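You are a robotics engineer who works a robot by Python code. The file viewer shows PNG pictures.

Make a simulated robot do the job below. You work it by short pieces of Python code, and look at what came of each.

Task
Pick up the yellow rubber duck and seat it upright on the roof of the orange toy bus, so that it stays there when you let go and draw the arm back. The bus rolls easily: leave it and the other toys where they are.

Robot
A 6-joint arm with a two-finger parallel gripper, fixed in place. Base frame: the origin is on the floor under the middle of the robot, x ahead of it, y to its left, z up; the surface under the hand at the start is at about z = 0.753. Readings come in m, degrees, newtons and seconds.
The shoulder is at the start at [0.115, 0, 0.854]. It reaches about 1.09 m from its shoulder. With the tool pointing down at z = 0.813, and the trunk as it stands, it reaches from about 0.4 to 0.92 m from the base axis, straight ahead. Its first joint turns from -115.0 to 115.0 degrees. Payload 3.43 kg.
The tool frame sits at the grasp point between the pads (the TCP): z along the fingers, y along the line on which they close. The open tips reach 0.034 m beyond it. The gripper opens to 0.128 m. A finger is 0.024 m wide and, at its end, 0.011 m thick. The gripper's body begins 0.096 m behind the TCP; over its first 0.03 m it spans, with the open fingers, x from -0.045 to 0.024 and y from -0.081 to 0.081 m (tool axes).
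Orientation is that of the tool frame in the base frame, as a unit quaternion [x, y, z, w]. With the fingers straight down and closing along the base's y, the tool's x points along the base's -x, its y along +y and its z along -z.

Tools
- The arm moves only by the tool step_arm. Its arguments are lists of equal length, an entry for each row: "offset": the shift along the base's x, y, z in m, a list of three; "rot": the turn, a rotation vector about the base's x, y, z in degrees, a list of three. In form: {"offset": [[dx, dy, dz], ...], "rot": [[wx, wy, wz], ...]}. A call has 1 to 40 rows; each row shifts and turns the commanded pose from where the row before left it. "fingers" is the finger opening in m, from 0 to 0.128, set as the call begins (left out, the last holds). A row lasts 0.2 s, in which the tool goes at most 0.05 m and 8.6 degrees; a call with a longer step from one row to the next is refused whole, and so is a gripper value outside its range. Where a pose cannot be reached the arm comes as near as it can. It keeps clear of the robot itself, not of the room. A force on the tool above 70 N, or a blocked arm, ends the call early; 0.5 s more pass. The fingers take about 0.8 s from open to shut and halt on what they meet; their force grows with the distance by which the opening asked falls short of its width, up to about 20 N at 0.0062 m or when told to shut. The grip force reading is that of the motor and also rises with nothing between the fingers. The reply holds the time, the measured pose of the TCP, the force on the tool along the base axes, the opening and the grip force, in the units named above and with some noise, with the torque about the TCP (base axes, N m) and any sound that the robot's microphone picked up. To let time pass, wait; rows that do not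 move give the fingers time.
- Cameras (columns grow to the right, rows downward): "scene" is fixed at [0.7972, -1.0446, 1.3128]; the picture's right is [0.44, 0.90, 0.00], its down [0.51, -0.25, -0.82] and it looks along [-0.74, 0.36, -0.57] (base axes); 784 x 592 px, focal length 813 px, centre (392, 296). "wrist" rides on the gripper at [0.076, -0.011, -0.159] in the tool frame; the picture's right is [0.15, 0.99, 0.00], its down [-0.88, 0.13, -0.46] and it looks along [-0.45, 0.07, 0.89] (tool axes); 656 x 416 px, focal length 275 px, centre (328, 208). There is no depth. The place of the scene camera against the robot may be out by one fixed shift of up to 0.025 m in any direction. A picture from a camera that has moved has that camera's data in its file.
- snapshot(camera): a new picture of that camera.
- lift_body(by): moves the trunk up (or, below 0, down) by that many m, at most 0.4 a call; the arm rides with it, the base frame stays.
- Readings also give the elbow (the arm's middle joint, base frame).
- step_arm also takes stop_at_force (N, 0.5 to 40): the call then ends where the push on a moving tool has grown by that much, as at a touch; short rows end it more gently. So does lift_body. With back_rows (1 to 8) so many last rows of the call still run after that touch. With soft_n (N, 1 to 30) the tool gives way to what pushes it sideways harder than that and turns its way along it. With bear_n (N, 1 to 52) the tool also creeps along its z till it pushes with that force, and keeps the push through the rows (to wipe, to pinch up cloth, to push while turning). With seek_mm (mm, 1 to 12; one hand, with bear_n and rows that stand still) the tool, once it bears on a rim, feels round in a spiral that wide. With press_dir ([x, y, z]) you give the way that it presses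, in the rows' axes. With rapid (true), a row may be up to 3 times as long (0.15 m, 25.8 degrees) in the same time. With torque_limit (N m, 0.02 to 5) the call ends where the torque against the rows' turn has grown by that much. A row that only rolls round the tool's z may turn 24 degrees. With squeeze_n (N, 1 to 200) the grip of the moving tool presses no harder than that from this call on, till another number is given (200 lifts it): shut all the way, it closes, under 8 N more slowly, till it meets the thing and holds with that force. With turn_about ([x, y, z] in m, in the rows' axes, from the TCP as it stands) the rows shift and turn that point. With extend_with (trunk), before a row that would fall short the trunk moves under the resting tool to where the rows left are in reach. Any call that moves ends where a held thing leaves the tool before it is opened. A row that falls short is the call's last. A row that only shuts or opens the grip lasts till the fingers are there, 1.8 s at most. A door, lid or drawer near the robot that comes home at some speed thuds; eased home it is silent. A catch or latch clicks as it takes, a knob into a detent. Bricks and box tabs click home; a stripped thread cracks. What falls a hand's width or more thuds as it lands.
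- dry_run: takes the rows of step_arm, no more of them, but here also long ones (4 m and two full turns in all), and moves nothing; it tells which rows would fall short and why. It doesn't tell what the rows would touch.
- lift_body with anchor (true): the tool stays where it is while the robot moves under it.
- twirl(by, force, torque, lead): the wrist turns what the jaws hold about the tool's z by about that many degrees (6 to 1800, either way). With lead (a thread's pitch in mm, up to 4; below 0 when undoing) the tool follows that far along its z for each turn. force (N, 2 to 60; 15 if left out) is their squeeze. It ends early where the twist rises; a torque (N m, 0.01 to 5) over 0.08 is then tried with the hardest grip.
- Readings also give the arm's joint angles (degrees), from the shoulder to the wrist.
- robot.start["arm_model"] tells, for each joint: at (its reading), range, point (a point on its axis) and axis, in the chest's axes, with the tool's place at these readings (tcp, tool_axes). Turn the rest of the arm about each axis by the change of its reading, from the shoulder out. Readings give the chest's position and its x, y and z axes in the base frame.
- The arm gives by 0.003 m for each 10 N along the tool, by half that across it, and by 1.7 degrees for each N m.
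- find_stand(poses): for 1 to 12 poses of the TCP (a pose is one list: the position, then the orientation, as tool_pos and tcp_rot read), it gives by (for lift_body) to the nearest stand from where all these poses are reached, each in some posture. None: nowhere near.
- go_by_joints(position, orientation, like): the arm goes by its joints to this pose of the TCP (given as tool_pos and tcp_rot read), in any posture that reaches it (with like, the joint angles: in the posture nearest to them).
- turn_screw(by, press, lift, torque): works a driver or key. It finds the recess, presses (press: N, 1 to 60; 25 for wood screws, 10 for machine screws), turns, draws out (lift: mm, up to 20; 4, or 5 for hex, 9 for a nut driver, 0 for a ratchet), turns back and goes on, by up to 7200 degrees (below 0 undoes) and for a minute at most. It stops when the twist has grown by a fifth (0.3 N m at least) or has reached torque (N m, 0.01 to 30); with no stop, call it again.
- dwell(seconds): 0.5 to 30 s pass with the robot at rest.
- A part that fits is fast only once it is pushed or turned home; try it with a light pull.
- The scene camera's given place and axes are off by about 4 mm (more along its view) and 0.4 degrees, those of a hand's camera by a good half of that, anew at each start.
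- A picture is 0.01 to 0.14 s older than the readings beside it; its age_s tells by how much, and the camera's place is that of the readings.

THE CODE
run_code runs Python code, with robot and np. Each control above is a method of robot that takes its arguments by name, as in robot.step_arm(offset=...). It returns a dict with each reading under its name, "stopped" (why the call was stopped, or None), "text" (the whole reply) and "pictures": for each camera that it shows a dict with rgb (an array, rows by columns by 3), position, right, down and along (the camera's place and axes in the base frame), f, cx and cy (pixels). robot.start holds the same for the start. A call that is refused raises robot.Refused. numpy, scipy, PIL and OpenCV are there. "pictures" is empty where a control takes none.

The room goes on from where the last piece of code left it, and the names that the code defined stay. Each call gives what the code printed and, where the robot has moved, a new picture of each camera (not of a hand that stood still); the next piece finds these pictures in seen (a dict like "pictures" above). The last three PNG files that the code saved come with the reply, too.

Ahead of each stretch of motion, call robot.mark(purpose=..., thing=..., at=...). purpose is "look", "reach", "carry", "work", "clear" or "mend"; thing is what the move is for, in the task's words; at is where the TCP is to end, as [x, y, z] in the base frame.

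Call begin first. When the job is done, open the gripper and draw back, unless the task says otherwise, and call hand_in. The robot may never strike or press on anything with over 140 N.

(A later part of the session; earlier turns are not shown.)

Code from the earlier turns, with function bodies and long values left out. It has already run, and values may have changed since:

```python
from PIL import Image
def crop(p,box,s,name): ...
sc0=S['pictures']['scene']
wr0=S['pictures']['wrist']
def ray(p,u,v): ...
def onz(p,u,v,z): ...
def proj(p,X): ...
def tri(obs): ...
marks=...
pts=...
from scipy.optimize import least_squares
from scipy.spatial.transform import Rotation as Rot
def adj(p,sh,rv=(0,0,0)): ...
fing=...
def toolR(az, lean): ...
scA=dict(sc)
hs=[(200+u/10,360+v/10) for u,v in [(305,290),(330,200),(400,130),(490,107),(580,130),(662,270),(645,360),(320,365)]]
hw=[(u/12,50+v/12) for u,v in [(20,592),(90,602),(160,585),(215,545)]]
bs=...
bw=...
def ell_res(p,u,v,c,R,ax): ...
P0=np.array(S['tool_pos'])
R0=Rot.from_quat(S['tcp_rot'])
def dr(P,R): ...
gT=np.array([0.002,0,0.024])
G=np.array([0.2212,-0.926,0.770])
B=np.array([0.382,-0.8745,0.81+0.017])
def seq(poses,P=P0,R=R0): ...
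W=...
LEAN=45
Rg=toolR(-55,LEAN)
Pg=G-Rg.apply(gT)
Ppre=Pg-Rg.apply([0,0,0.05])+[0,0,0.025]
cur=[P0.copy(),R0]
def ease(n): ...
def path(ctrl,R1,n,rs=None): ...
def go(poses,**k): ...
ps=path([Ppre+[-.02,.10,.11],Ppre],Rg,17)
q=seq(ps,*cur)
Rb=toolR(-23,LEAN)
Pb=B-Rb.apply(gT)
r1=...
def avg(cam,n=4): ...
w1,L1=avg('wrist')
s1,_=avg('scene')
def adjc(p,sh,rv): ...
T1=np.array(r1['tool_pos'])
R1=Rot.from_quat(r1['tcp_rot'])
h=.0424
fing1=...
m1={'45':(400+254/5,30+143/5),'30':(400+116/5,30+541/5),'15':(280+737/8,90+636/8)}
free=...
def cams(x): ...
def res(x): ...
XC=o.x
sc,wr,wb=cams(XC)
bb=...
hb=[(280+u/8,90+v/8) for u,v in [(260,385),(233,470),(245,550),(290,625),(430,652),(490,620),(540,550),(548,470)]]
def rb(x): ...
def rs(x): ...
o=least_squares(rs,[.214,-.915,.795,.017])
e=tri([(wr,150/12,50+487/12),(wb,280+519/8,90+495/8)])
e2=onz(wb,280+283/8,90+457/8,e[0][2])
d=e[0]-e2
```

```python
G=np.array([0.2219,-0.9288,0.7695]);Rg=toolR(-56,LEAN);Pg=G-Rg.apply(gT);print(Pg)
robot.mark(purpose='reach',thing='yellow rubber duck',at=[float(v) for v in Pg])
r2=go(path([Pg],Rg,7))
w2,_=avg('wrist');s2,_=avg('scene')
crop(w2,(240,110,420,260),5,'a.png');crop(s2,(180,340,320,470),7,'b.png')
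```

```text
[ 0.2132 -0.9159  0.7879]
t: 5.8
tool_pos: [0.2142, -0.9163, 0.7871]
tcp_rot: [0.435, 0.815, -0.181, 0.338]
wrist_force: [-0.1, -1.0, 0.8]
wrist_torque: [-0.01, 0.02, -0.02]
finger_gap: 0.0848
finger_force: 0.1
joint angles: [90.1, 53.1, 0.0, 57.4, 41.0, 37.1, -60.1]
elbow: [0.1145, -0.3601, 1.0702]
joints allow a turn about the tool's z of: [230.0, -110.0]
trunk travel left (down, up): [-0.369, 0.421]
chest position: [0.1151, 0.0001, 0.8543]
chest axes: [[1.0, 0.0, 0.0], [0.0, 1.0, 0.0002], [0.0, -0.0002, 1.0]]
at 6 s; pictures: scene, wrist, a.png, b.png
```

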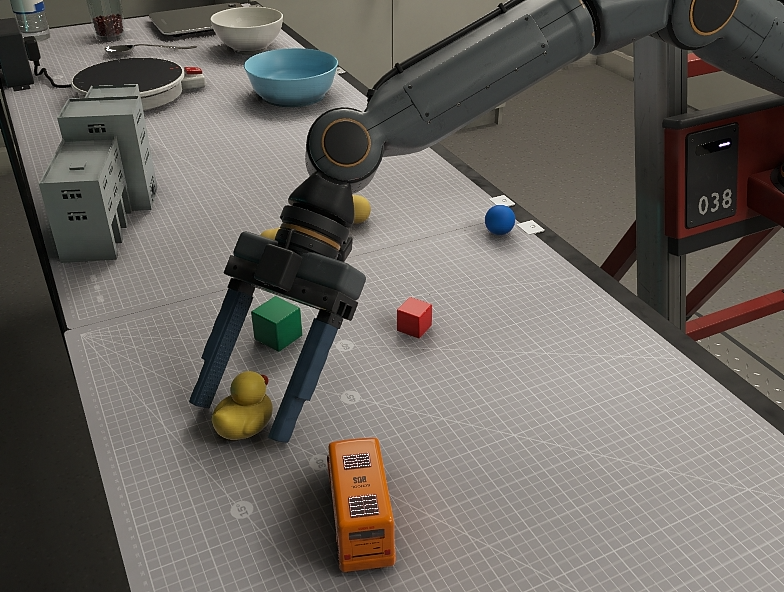

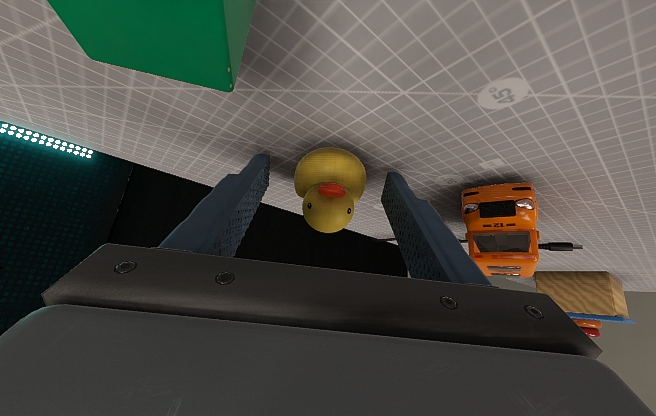

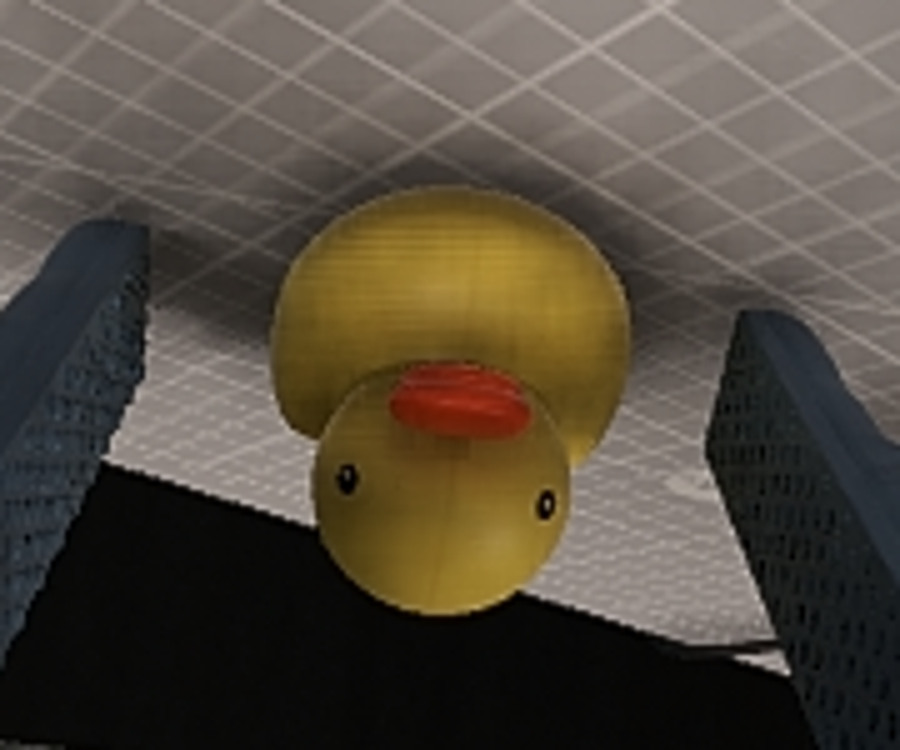

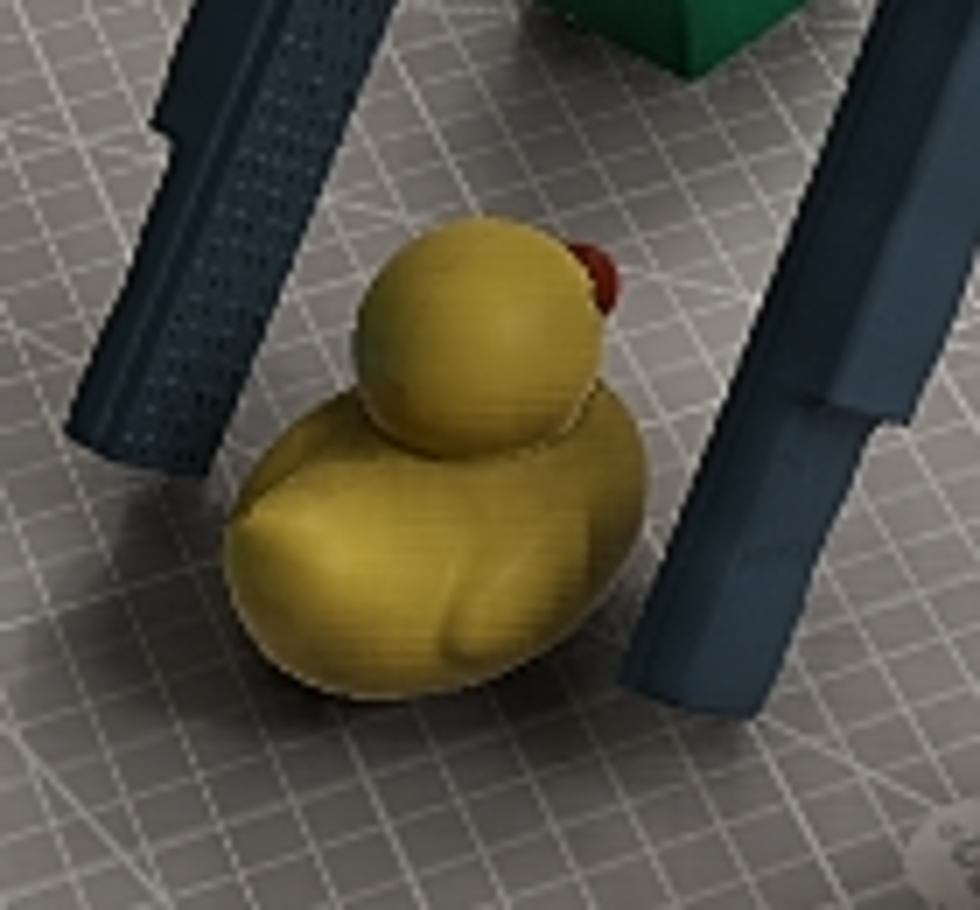

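```python
Pg2=Pg+Rg.apply([0,0.0015,0])+[0,0,0.0003]
r3=go([(Pg2,Rg)]*7,fingers=0.0,squeeze_n=10)
w3,_=avg('wrist');s3,_=avg('scene')
crop(w3,(240,110,420,260),5,'a.png');crop(s3,(180,340,320,470),7,'b.png');crop(w3,(440,160,570,290),7,'c.png')
```

```text
t: 7.7
tool_pos: [0.2147, -0.9153, 0.7864]
tcp_rot: [0.435, 0.815, -0.181, 0.338]
wrist_force: [0.4, 0.5, 0.6]
mean force: [0.09, -0.07, -0.06]
wrist_torque: [0.03, 0.02, 0.01]
finger_gap: 0.0457
finger_force: 1.4
joint angles: [89.9, 53.0, 0.0, 57.6, 40.9, 36.9, -60.0]
elbow: [0.1181, -0.3615, 1.0763]
joints allow a turn about the tool's z of: [230.0, -110.0]
trunk travel left (down, up): [-0.369, 0.421]
chest position: [0.1151, 0.0, 0.8543]
chest axes: [[1.0, 0.0, 0.0], [0.0, 1.0, 0.0002], [0.0, -0.0002, 1.0]]
at 8 s; pictures: scene, wrist, a.png, b.png, c.png
```

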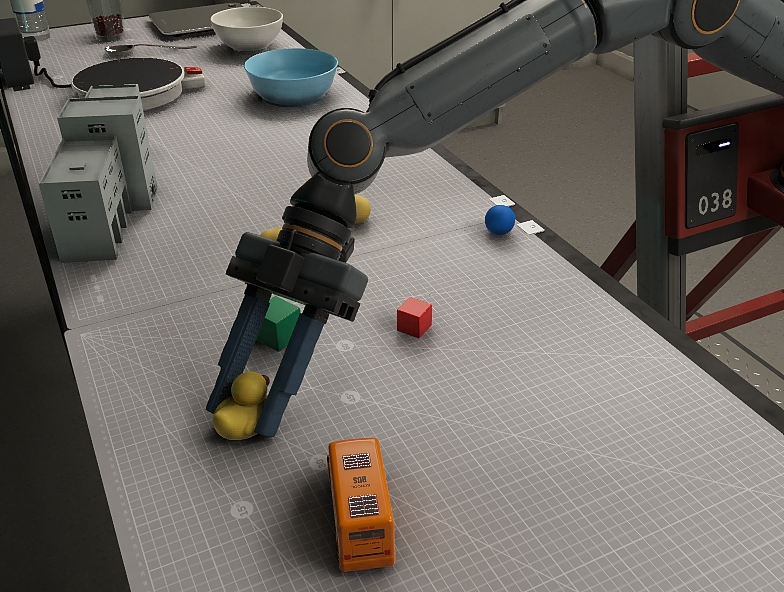

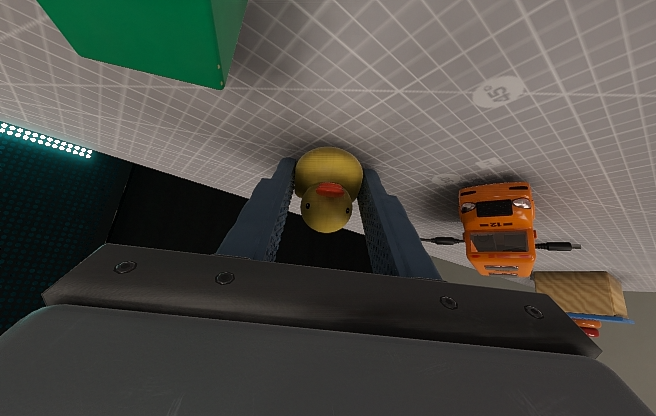

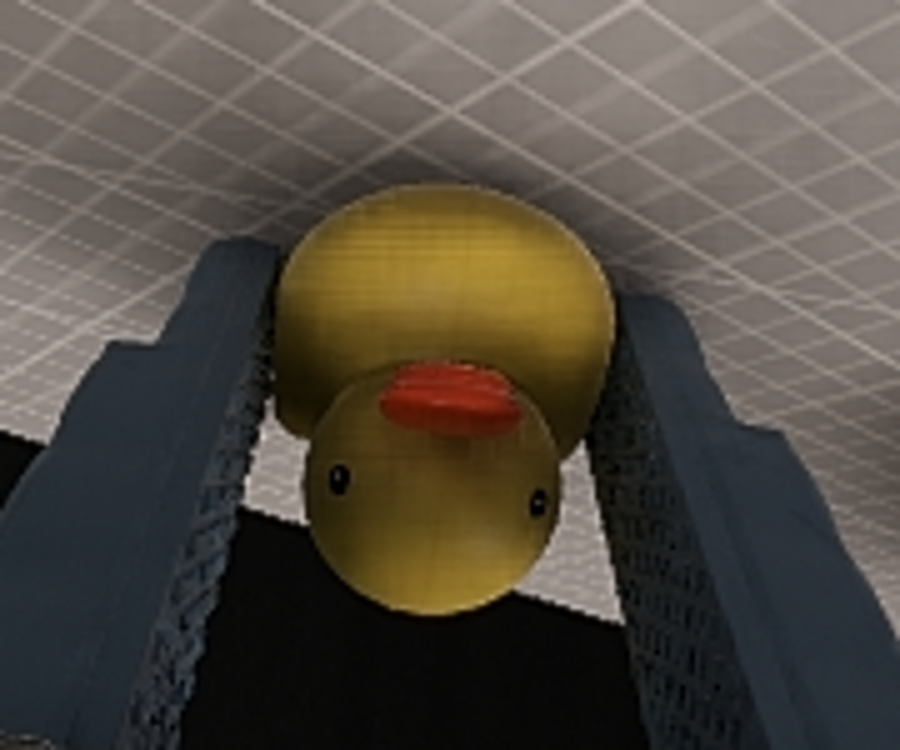

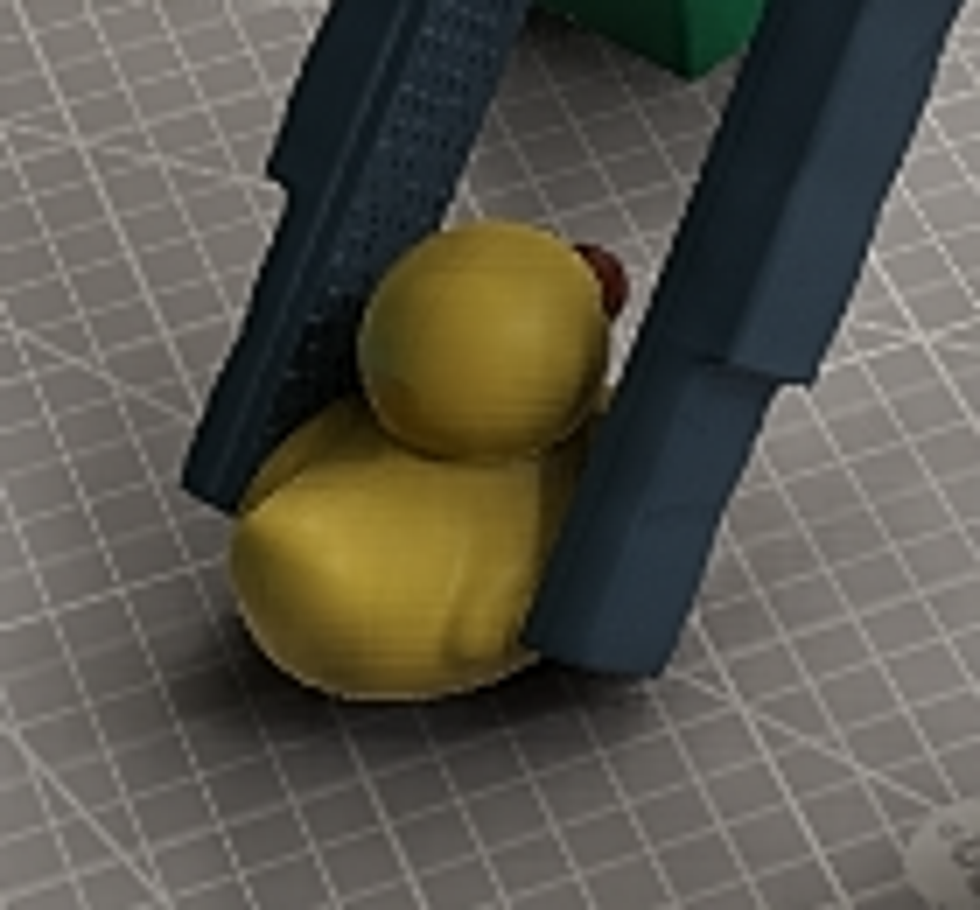

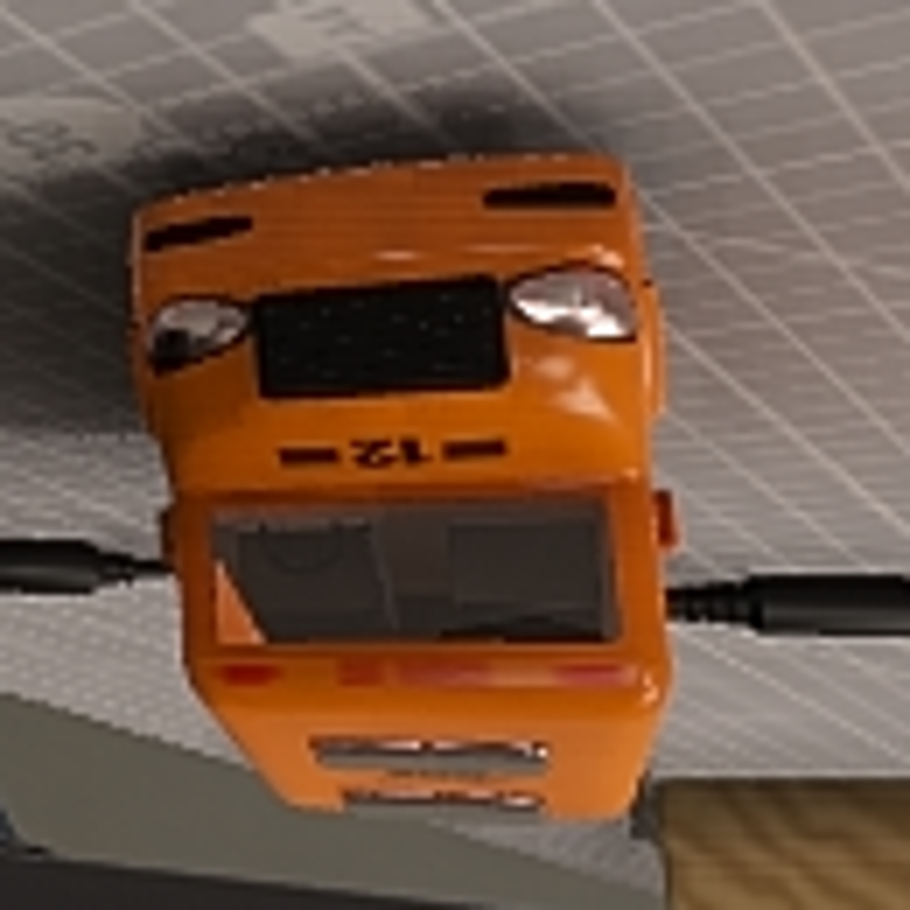

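```python
r4=robot.dwell(seconds=0.5);print(r4['text'])
crop(s3,(315,425,410,545),8,'a.png')
```

```text
t: 8.2
tool_pos: [0.2142, -0.9153, 0.7861]
tcp_rot: [0.434, 0.815, -0.18, 0.339]
wrist_force: [0.5, -0.4, 0.0]
mean force: [0.03, 0.21, 0.48]
wrist_torque: [-0.01, -0.02, -0.04]
finger_gap: 0.0384
finger_force: 4.0
joint angles: [90.0, 53.0, 0.0, 57.6, 40.9, 37.0, -60.0]
elbow: [0.1177, -0.3612, 1.076]
trunk travel left (down, up): [-0.369, 0.421]
chest position: [0.1151, 0.0001, 0.8543]
chest axes: [[1.0, 0.0, 0.0], [0.0, 1.0, 0.0002], [0.0, -0.0002, 1.0]]
at 8 s; pictures: scene, wrist, a.png
```

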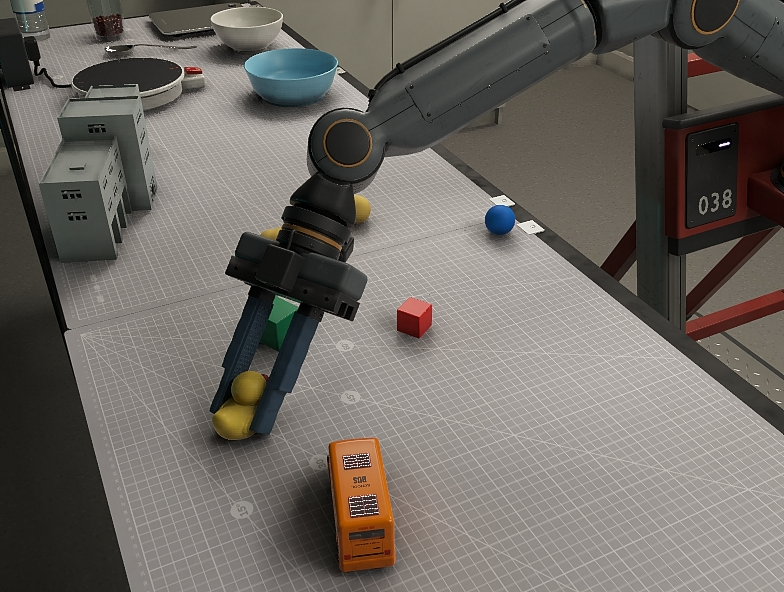

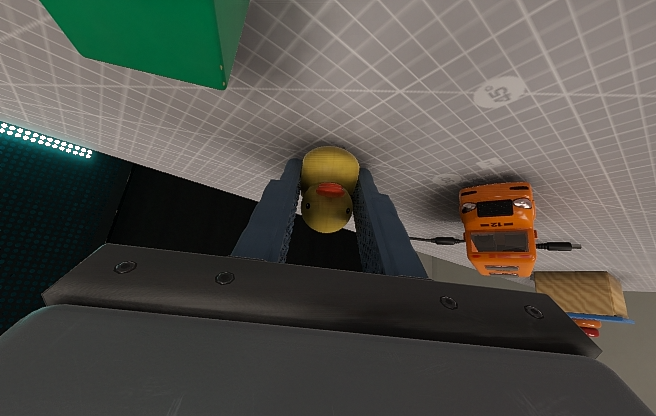

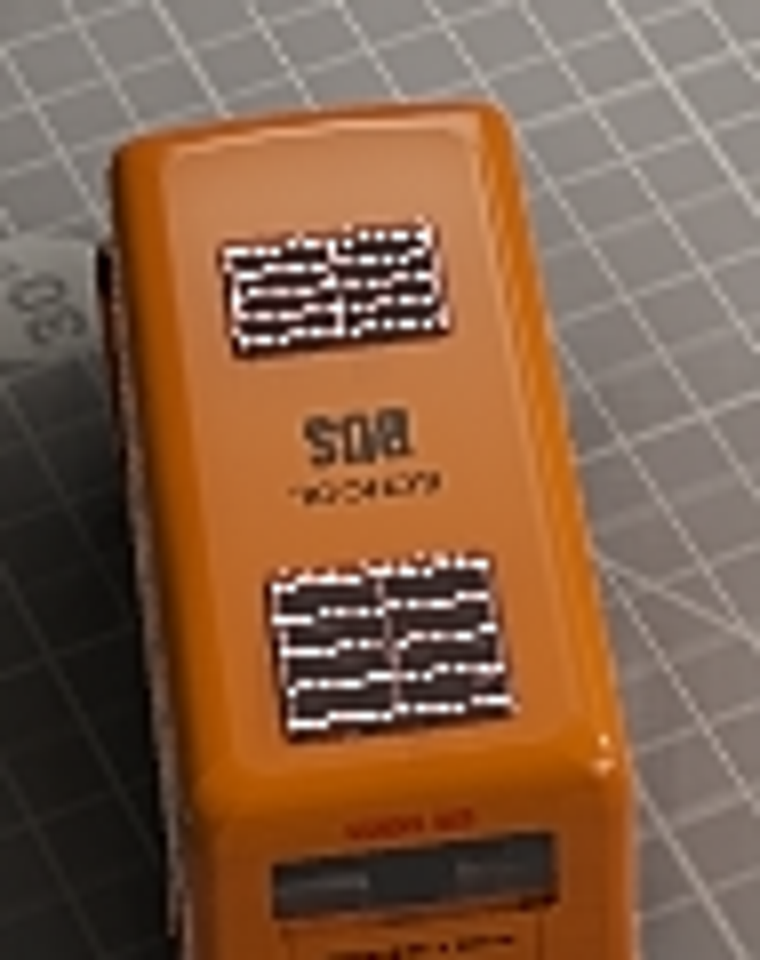

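```python
w4,L=avg('wrist',2);s4,_=avg('scene',2)
print({k:v for k,v in L[0].items() if k!='pictures'})
crop(w4,(240,110,420,260),5,'a.png');crop(s4,(180,340,320,470),7,'b.png')
```

```text
{'stopped': None, 'text': 'taken', 'taken': ''}
at 8 s; pictures: a.png, b.png
```

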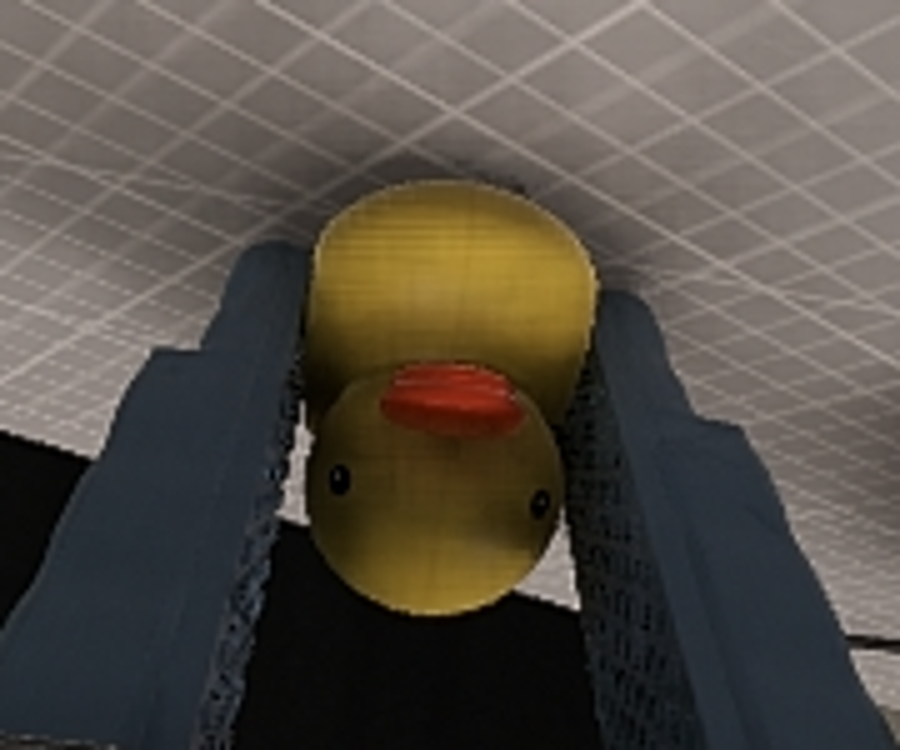

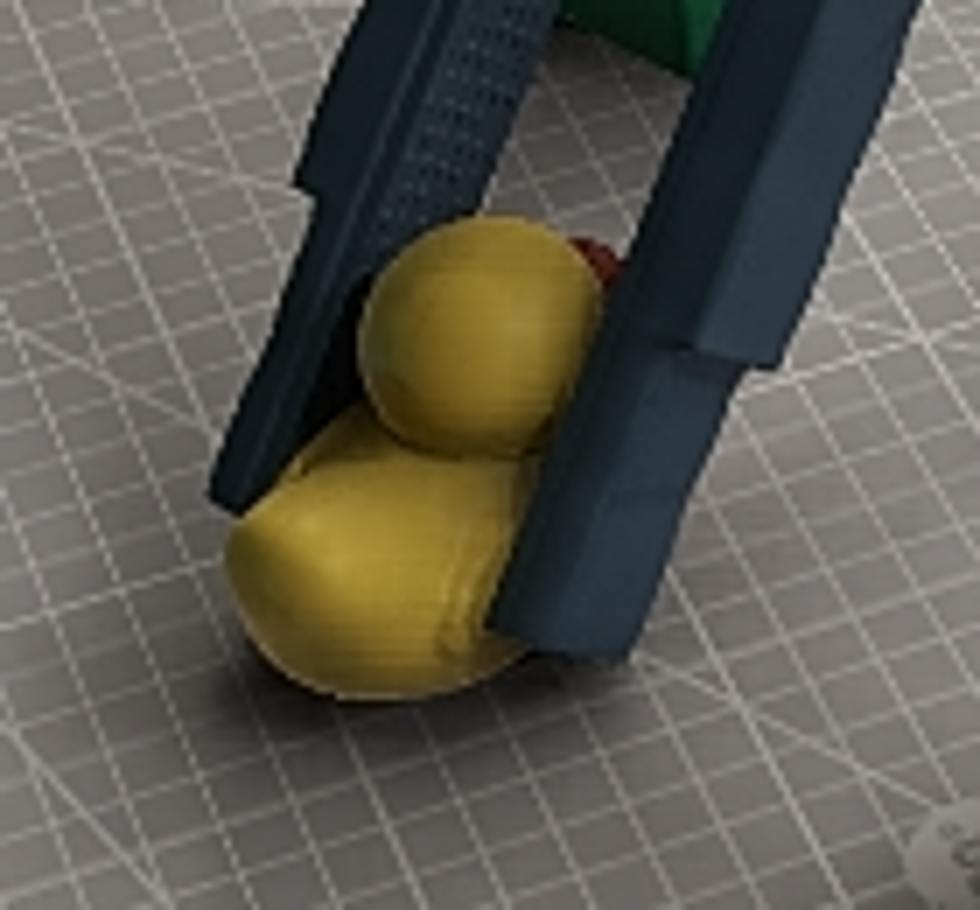

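```python
f=lambda u,v,z=.809:onz(sc,315+u/8,425+v/8,z)
a,b=f(342,348),f(380,570);print(a,b,(a+b)/2,np.linalg.norm(a-b))
print('edges',f(195,470),f(535,440),(f(195,470)+f(535,440))/2)
Bc=(a+b)/2
Tm=np.array([0.2144,-0.9153,0.7862])
dT=Rg.inv().apply(np.array([0.2212,-0.9282,0.752])-Tm);dT[1]=0;print(dT)
Rb=toolR(-22,LEAN);Pb=Bc-Rb.apply(dT);Ph=Pb+[0,0,0.012];print(Pb)
ps=path([cur[0]+[0,0,.12],Ph+[-.03,-.008,.045],Ph],Rb,16,rs=lambda s:s*s*(3-2*s))
ax=np.array([np.cos(np.radians(-17.9)),np.sin(np.radians(-17.9)),0]);ay=np.array([-ax[1],ax[0],0])
for p,r in ps:
    c=p+r.apply(dT)-Bc;print(np.round([c@ax,c@ay,c[2],W(p,r)],3))
print(robot.dry_run(**seq(ps,*cur))['text'])
```

```text
[ 0.3707 -0.8734  0.809 ] [ 0.3994 -0.8822  0.809 ] [ 0.3851 -0.8778  0.809 ] 0.029991165851781992
edges [ 0.3792 -0.8936  0.809 ] [ 0.3909 -0.861   0.809 ] [ 0.385  -0.8773  0.809 ]
[0.0139 0.     0.0344]
[ 0.3716 -0.8724  0.8432]
[-0.139 -0.097 -0.051  0.777]
[-0.139 -0.096 -0.04   0.778]
[-0.137 -0.095 -0.025  0.782]
[-0.132 -0.092 -0.008  0.786]
[-0.123 -0.086  0.009  0.791]
[-0.111 -0.078  0.023  0.798]
[-0.096 -0.067  0.034  0.805]
[-0.079 -0.055  0.04   0.812]
[-0.061 -0.042  0.042  0.819]
[-0.044 -0.031  0.041  0.825]
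[-0.029 -0.02   0.036  0.83 ]
[-0.018 -0.012  0.03   0.832]
[-0.009 -0.006  0.023  0.833]
[-0.004 -0.003  0.018  0.832]
[-0.001 -0.001  0.014  0.831]
[0.    0.    0.012 0.831]
every row is in reach
at 8 s; pictures: scene, wrist
```

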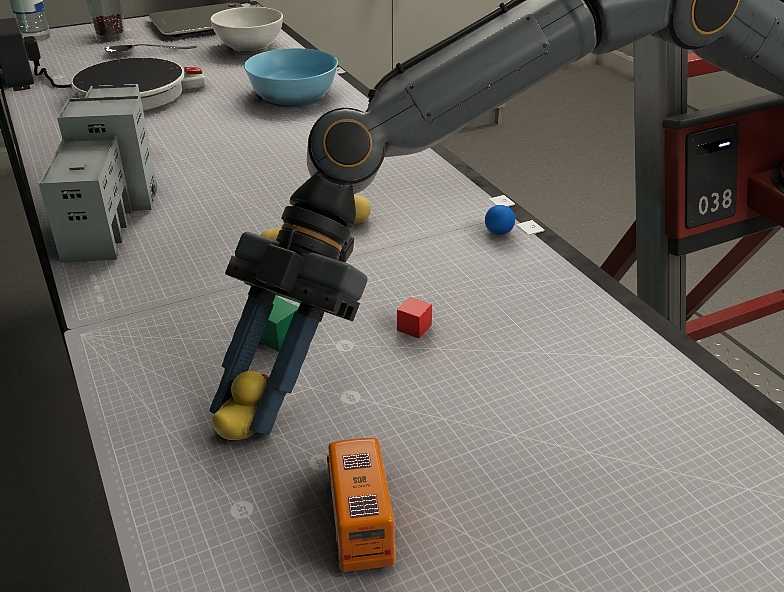

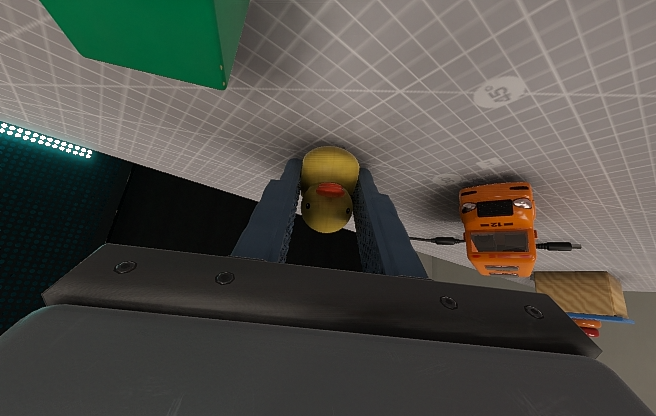

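```python
robot.mark(purpose='carry',thing='yellow rubber duck',at=[float(v) for v in Pb])
r5=go(ps,squeeze_n=4.5)
w5,_=avg('wrist');s5,_=avg('scene')
crop(w5,(240,60,420,250),5,'a.png');crop(s5,(300,400,430,560),6,'b.png')
print(cur[0],cur[1].as_quat())
```

```text
t: 12.0
tool_pos: [0.3715, -0.8729, 0.8551]
tcp_rot: [0.177, 0.906, -0.073, 0.377]
wrist_force: [-0.6, -0.2, 0.4]
wrist_torque: [0.01, 0.03, 0.01]
finger_gap: 0.0332
finger_force: 4.8
joint angles: [83.5, 61.5, 0.0, 32.2, 42.5, 67.5, -71.7]
elbow: [0.1584, -0.387, 1.0179]
joints allow a turn about the tool's z of: [240.0, -100.0]
trunk travel left (down, up): [-0.369, 0.421]
chest position: [0.1151, 0.0, 0.8543]
chest axes: [[1.0, 0.0, 0.0], [0.0, 1.0, 0.0002], [0.0, -0.0002, 1.0]]
[ 0.3716 -0.8724  0.8552] [ 0.1763  0.9069 -0.073   0.3757]
at 12 s; pictures: scene, wrist, a.png, b.png
```

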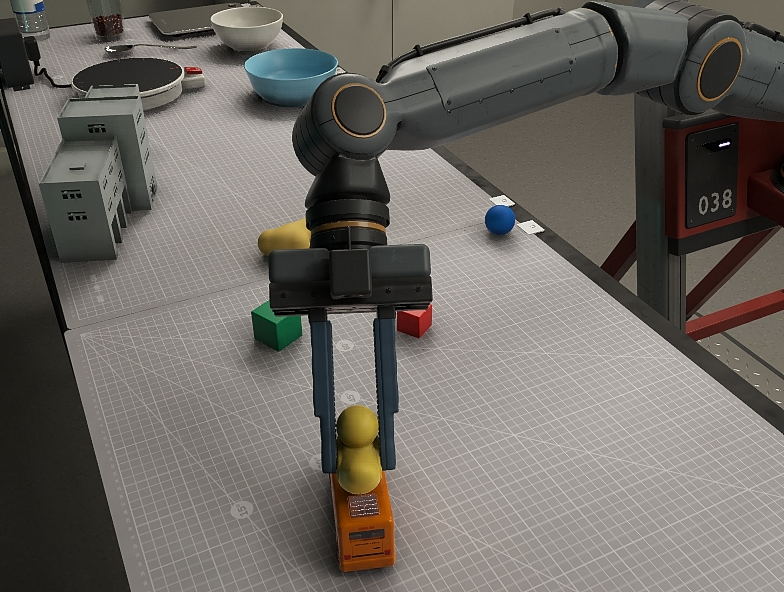

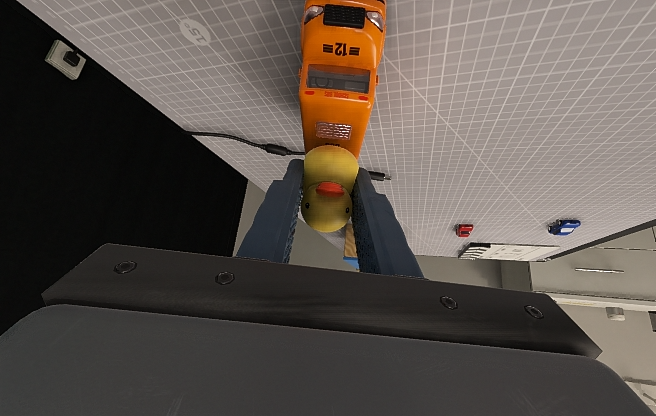

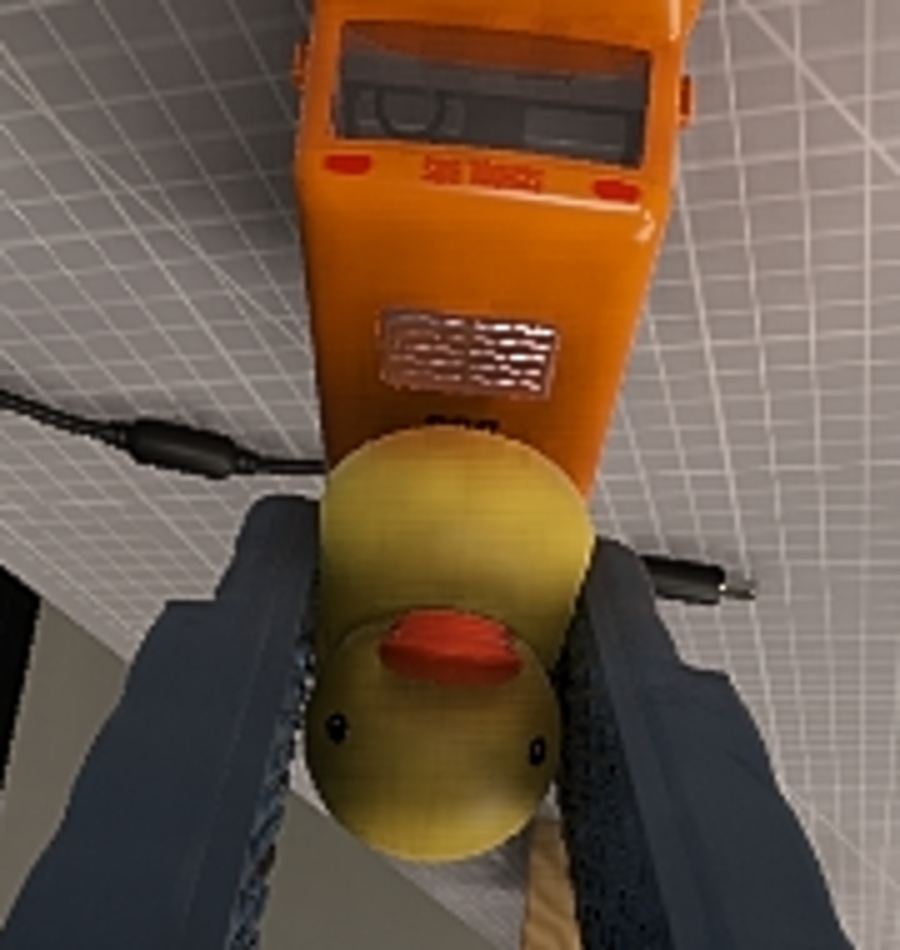

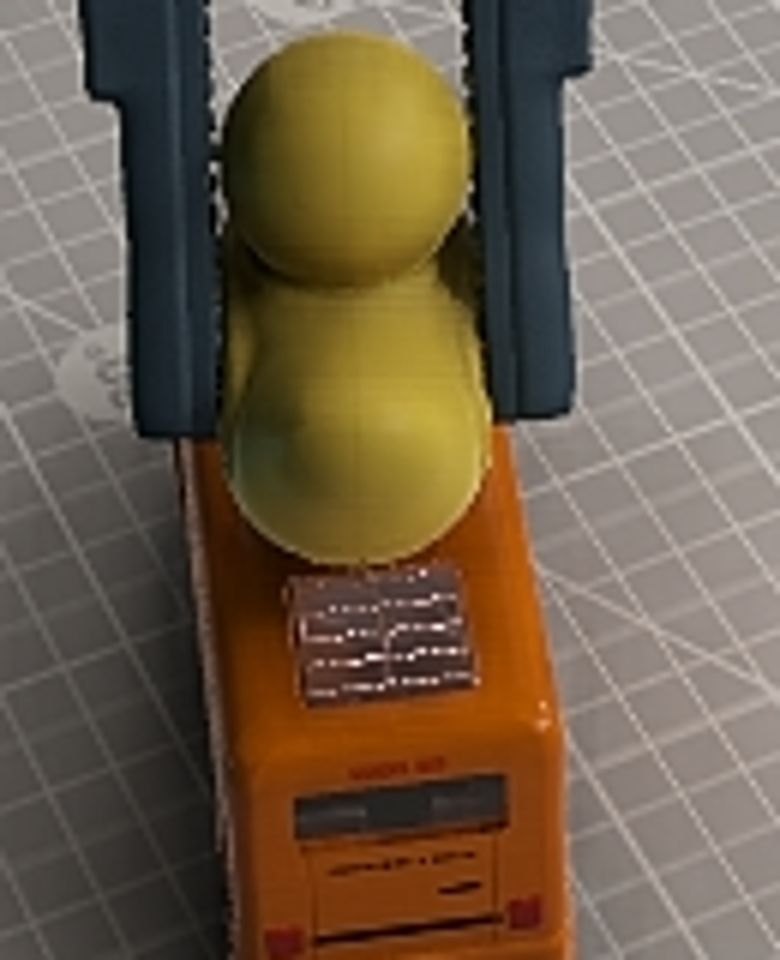

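```python
wc=adjc(w5,XC[6:9],XC[9:12])
v1=tri([(sc,*pts['vent1'][0]),(wc,240+467/5,60+354/5)]);print('vent1',v1)
hd=tri([(sc,300+345/6,400+157/6),(wc,240+432/5,60+735/5)]);print('head',hd)
c=hd[0]-Bc;print('head rel',c@ax,c@ay,c[2])
c=v1[0]-Bc;print('vent1 rel',c@ax,c@ay,c[2])
wd=adjc(w2,XC[6:9],XC[9:12]);print('head on table',tri([(sc,180+479/7,340+339/7),(wd,240+441/5,110+487/5)]))
print((proj(sc,Bc+[0,0,.012+.016])-[300,400])*6,(proj(wc,Bc+[0,0,.012+.016])-[240,60])*5)
```

```text
vent1 (array([ 0.3639, -0.8711,  0.8104]), [0.00015976189191292233, 0.00015976189191322268])
head (array([ 0.3744, -0.8737,  0.8604]), [9.749306694037904e-05, 9.74930669401047e-05])
head rel -0.01138302063479219 0.000661568655107471 0.051444302257914076
vent1 rel -0.02215537840052523 -8.206621771151315e-05 0.0013664020624259976
head on table (array([ 0.2154, -0.9189,  0.7916]), [5.7677319871800654e-05, 5.7677319871907414e-05])
[355.038 346.566] [441.296  603.5777]
at 12 s; pictures: none, as the robot has not moved
```

```python
dz=np.cumsum([.003,.003,.002,.0015,.001,.0008,.0006,.0005,.0004,0,0,0])
r6=go([(cur[0]-[0,0,d],Rb) for d in dz],stop_at_force=1.2)
w6,_=avg('wrist');s6,_=avg('scene')
crop(w6,(240,60,420,250),5,'a.png');crop(s6,(300,400,430,560),6,'b.png')
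```

```text
t: 14.3
tool_pos: [0.3722, -0.8735, 0.8428]
tcp_rot: [0.177, 0.906, -0.073, 0.377]
wrist_force: [0.2, 0.0, 0.7]
wrist_torque: [0.0, -0.01, -0.01]
finger_gap: 0.0332
finger_force: 4.5
joint angles: [83.5, 61.6, 0.0, 33.7, 43.0, 66.3, -72.9]
elbow: [0.1584, -0.387, 1.0179]
joints allow a turn about the tool's z of: [240.0, -100.0]
trunk travel left (down, up): [-0.369, 0.421]
chest position: [0.1151, 0.0001, 0.8543]
chest axes: [[1.0, 0.0, 0.0], [0.0, 1.0, 0.0001], [0.0, -0.0001, 1.0]]
stopped in row 9: the force on the tool changed by as much as was asked; the commanded pose now lies on the row's line, as far along as the tool got
at 14 s; pictures: scene, wrist, a.png, b.png
```

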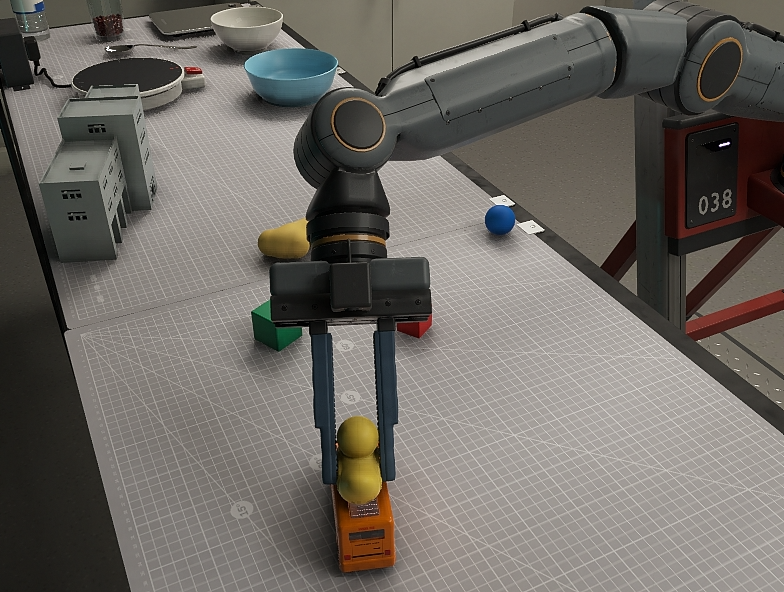

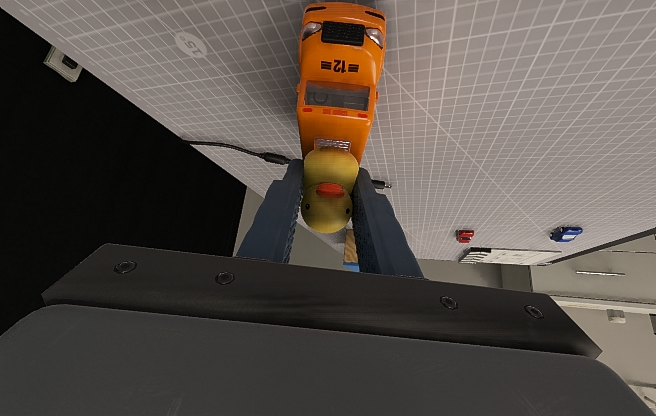

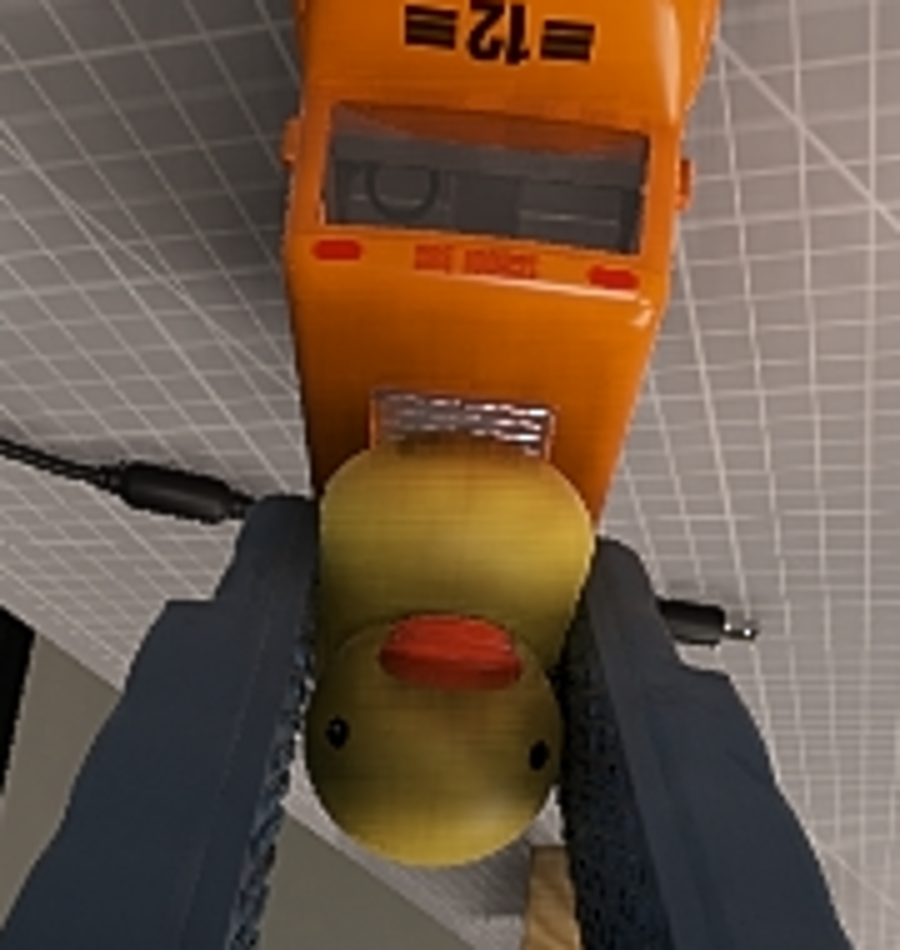

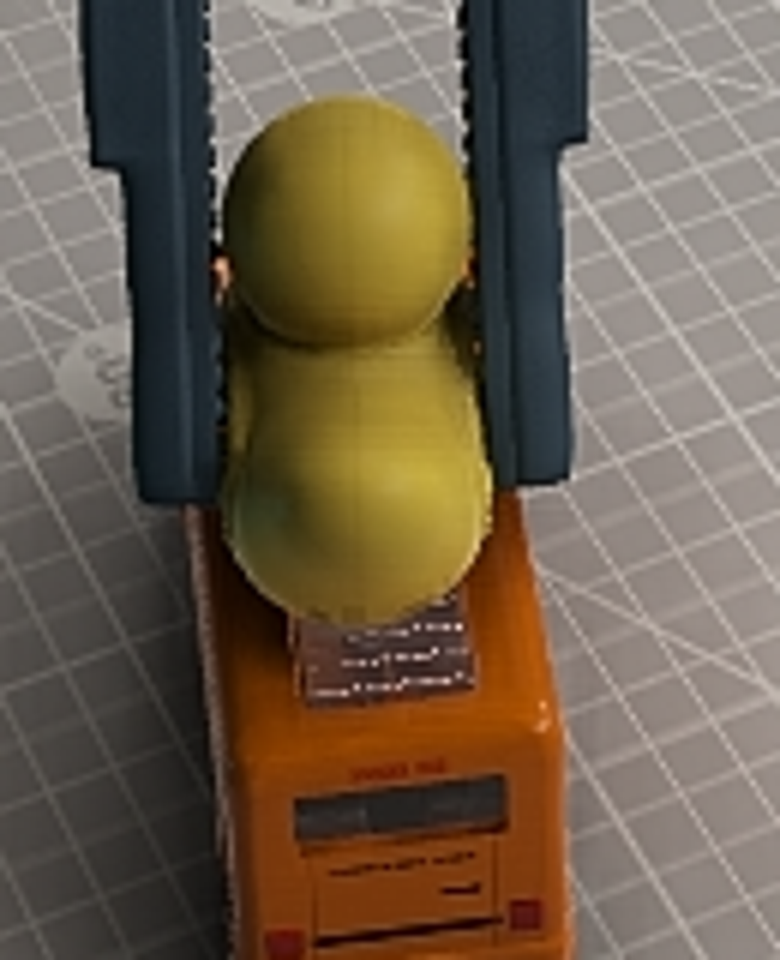

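```python
cur[1]=Rb
Pend=cur[0]-Rb.apply([0,0,0.11])+[0,0.04,0.04]
robot.mark(purpose='clear',thing='yellow rubber duck',at=[float(v) for v in Pend])
r7=go([(cur[0].copy(),Rb)]*5,fingers=0.085)
w7,_=avg('wrist',2);s7,_=avg('scene',2)
crop(w7,(240,60,420,250),5,'a.png');crop(s7,(300,400,430,560),6,'b.png')
pr=path([cur[0]-Rb.apply([0,0,0.08])+[0,0,.015],Pend],Rb,9)
print([round(W(p,r),3) for p,r in pr],robot.dry_run(**seq(pr,*cur))['text'])
```

```text
t: 16.4
tool_pos: [0.3722, -0.8739, 0.8431]
tcp_rot: [0.177, 0.906, -0.073, 0.377]
wrist_force: [0.5, -0.1, 0.3]
mean force: [0.03, 0.21, 0.22]
wrist_torque: [-0.07, 0.02, -0.01]
finger_gap: 0.085
finger_force: 0.0
joint angles: [83.5, 61.7, 0.0, 33.4, 42.9, 66.5, -72.7]
elbow: [0.1627, -0.3879, 1.0159]
joints allow a turn about the tool's z of: [240.0, -100.0]
trunk travel left (down, up): [-0.369, 0.421]
chest position: [0.1151, 0.0, 0.8543]
chest axes: [[1.0, 0.0, 0.0], [0.0, 1.0, 0.0002], [0.0, -0.0002, 1.0]]
[np.float64(0.828), np.float64(0.826), np.float64(0.822), np.float64(0.817), np.float64(0.811), np.float64(0.804), np.float64(0.798), np.float64(0.793), np.float64(0.791)] every row is in reach
at 16 s; pictures: scene, wrist, a.png, b.png
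```

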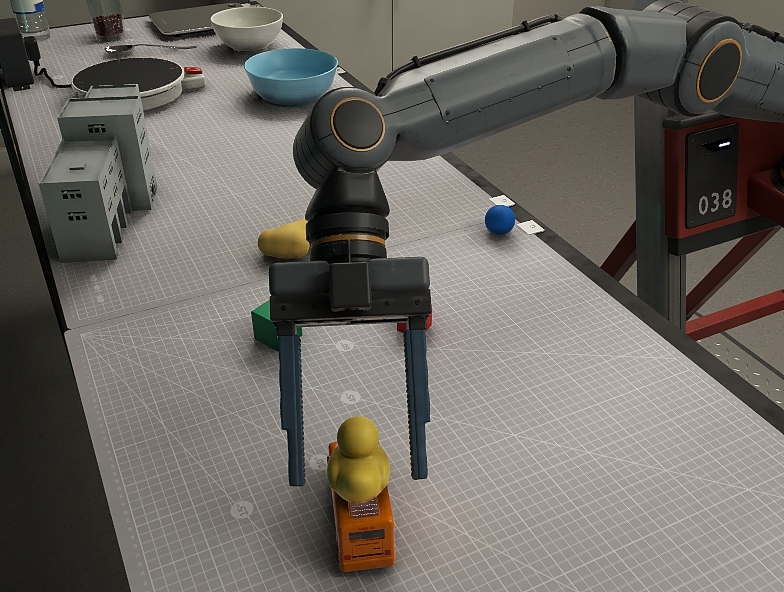

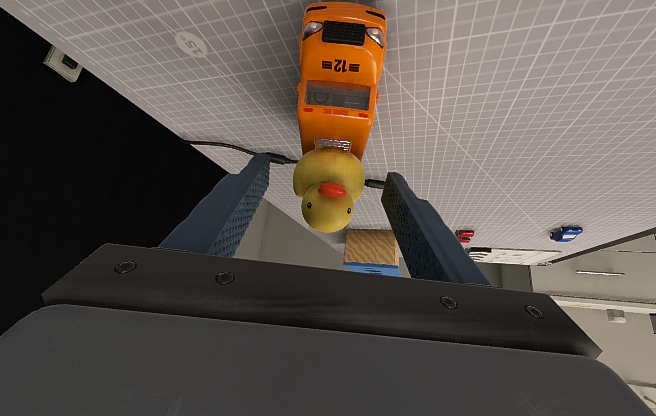

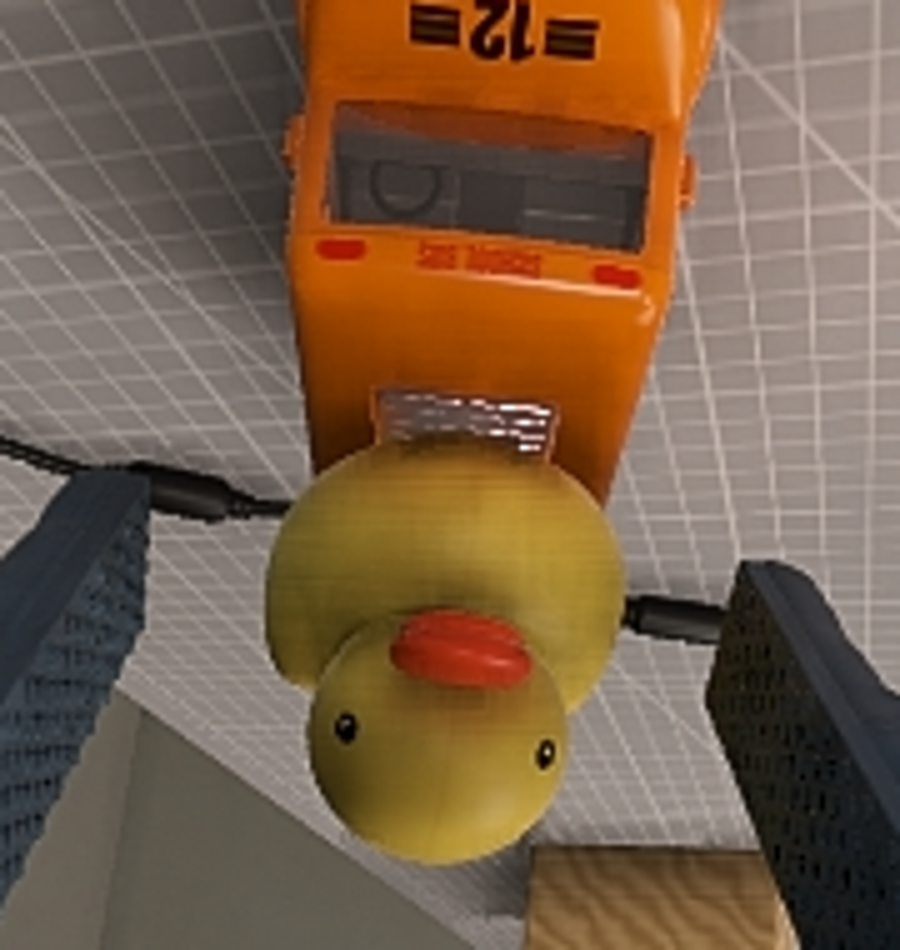

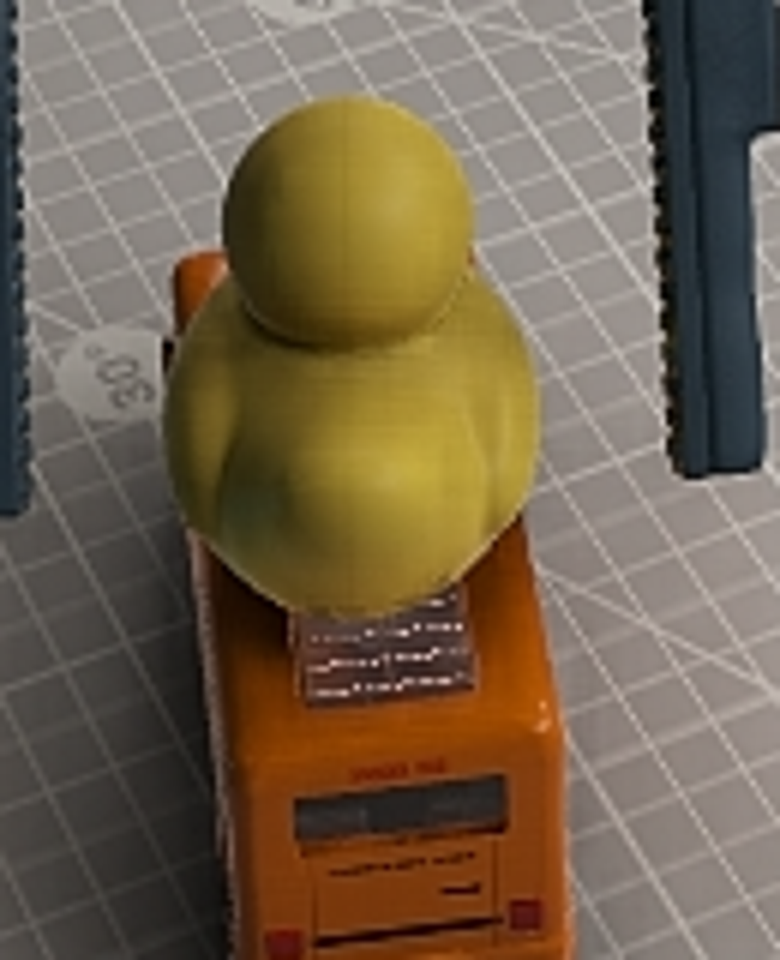

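```python
r8=go(pr)
w8,_=avg('wrist',2);s8,_=avg('scene',2)
box=(190,180,560,590)
im=np.hstack([scA['rgb'][180:590,190:560],s8['rgb'][180:590,190:560]]).astype(np.uint8)
Image.fromarray(im).resize((1480,820),Image.BICUBIC).save('a.png');crop(s8,(300,400,430,560),6,'b.png')
```

```text
t: 18.4
tool_pos: [0.2989, -0.8044, 0.961]
tcp_rot: [0.177, 0.906, -0.074, 0.378]
wrist_force: [0.6, -0.4, 0.1]
wrist_torque: [0.0, 0.02, -0.01]
finger_gap: 0.085
finger_force: 0.1
joint angles: [88.6, 42.7, 0.0, 52.5, 44.0, 69.8, -76.7]
elbow: [0.1211, -0.314, 1.1348]
joints allow a turn about the tool's z of: [240.0, -90.0]
trunk travel left (down, up): [-0.369, 0.421]
chest position: [0.1151, 0.0001, 0.8543]
chest axes: [[1.0, 0.0, 0.0], [0.0, 1.0, 0.0001], [0.0, -0.0001, 1.0]]
at 18 s; pictures: scene, wrist, a.png, b.png
```

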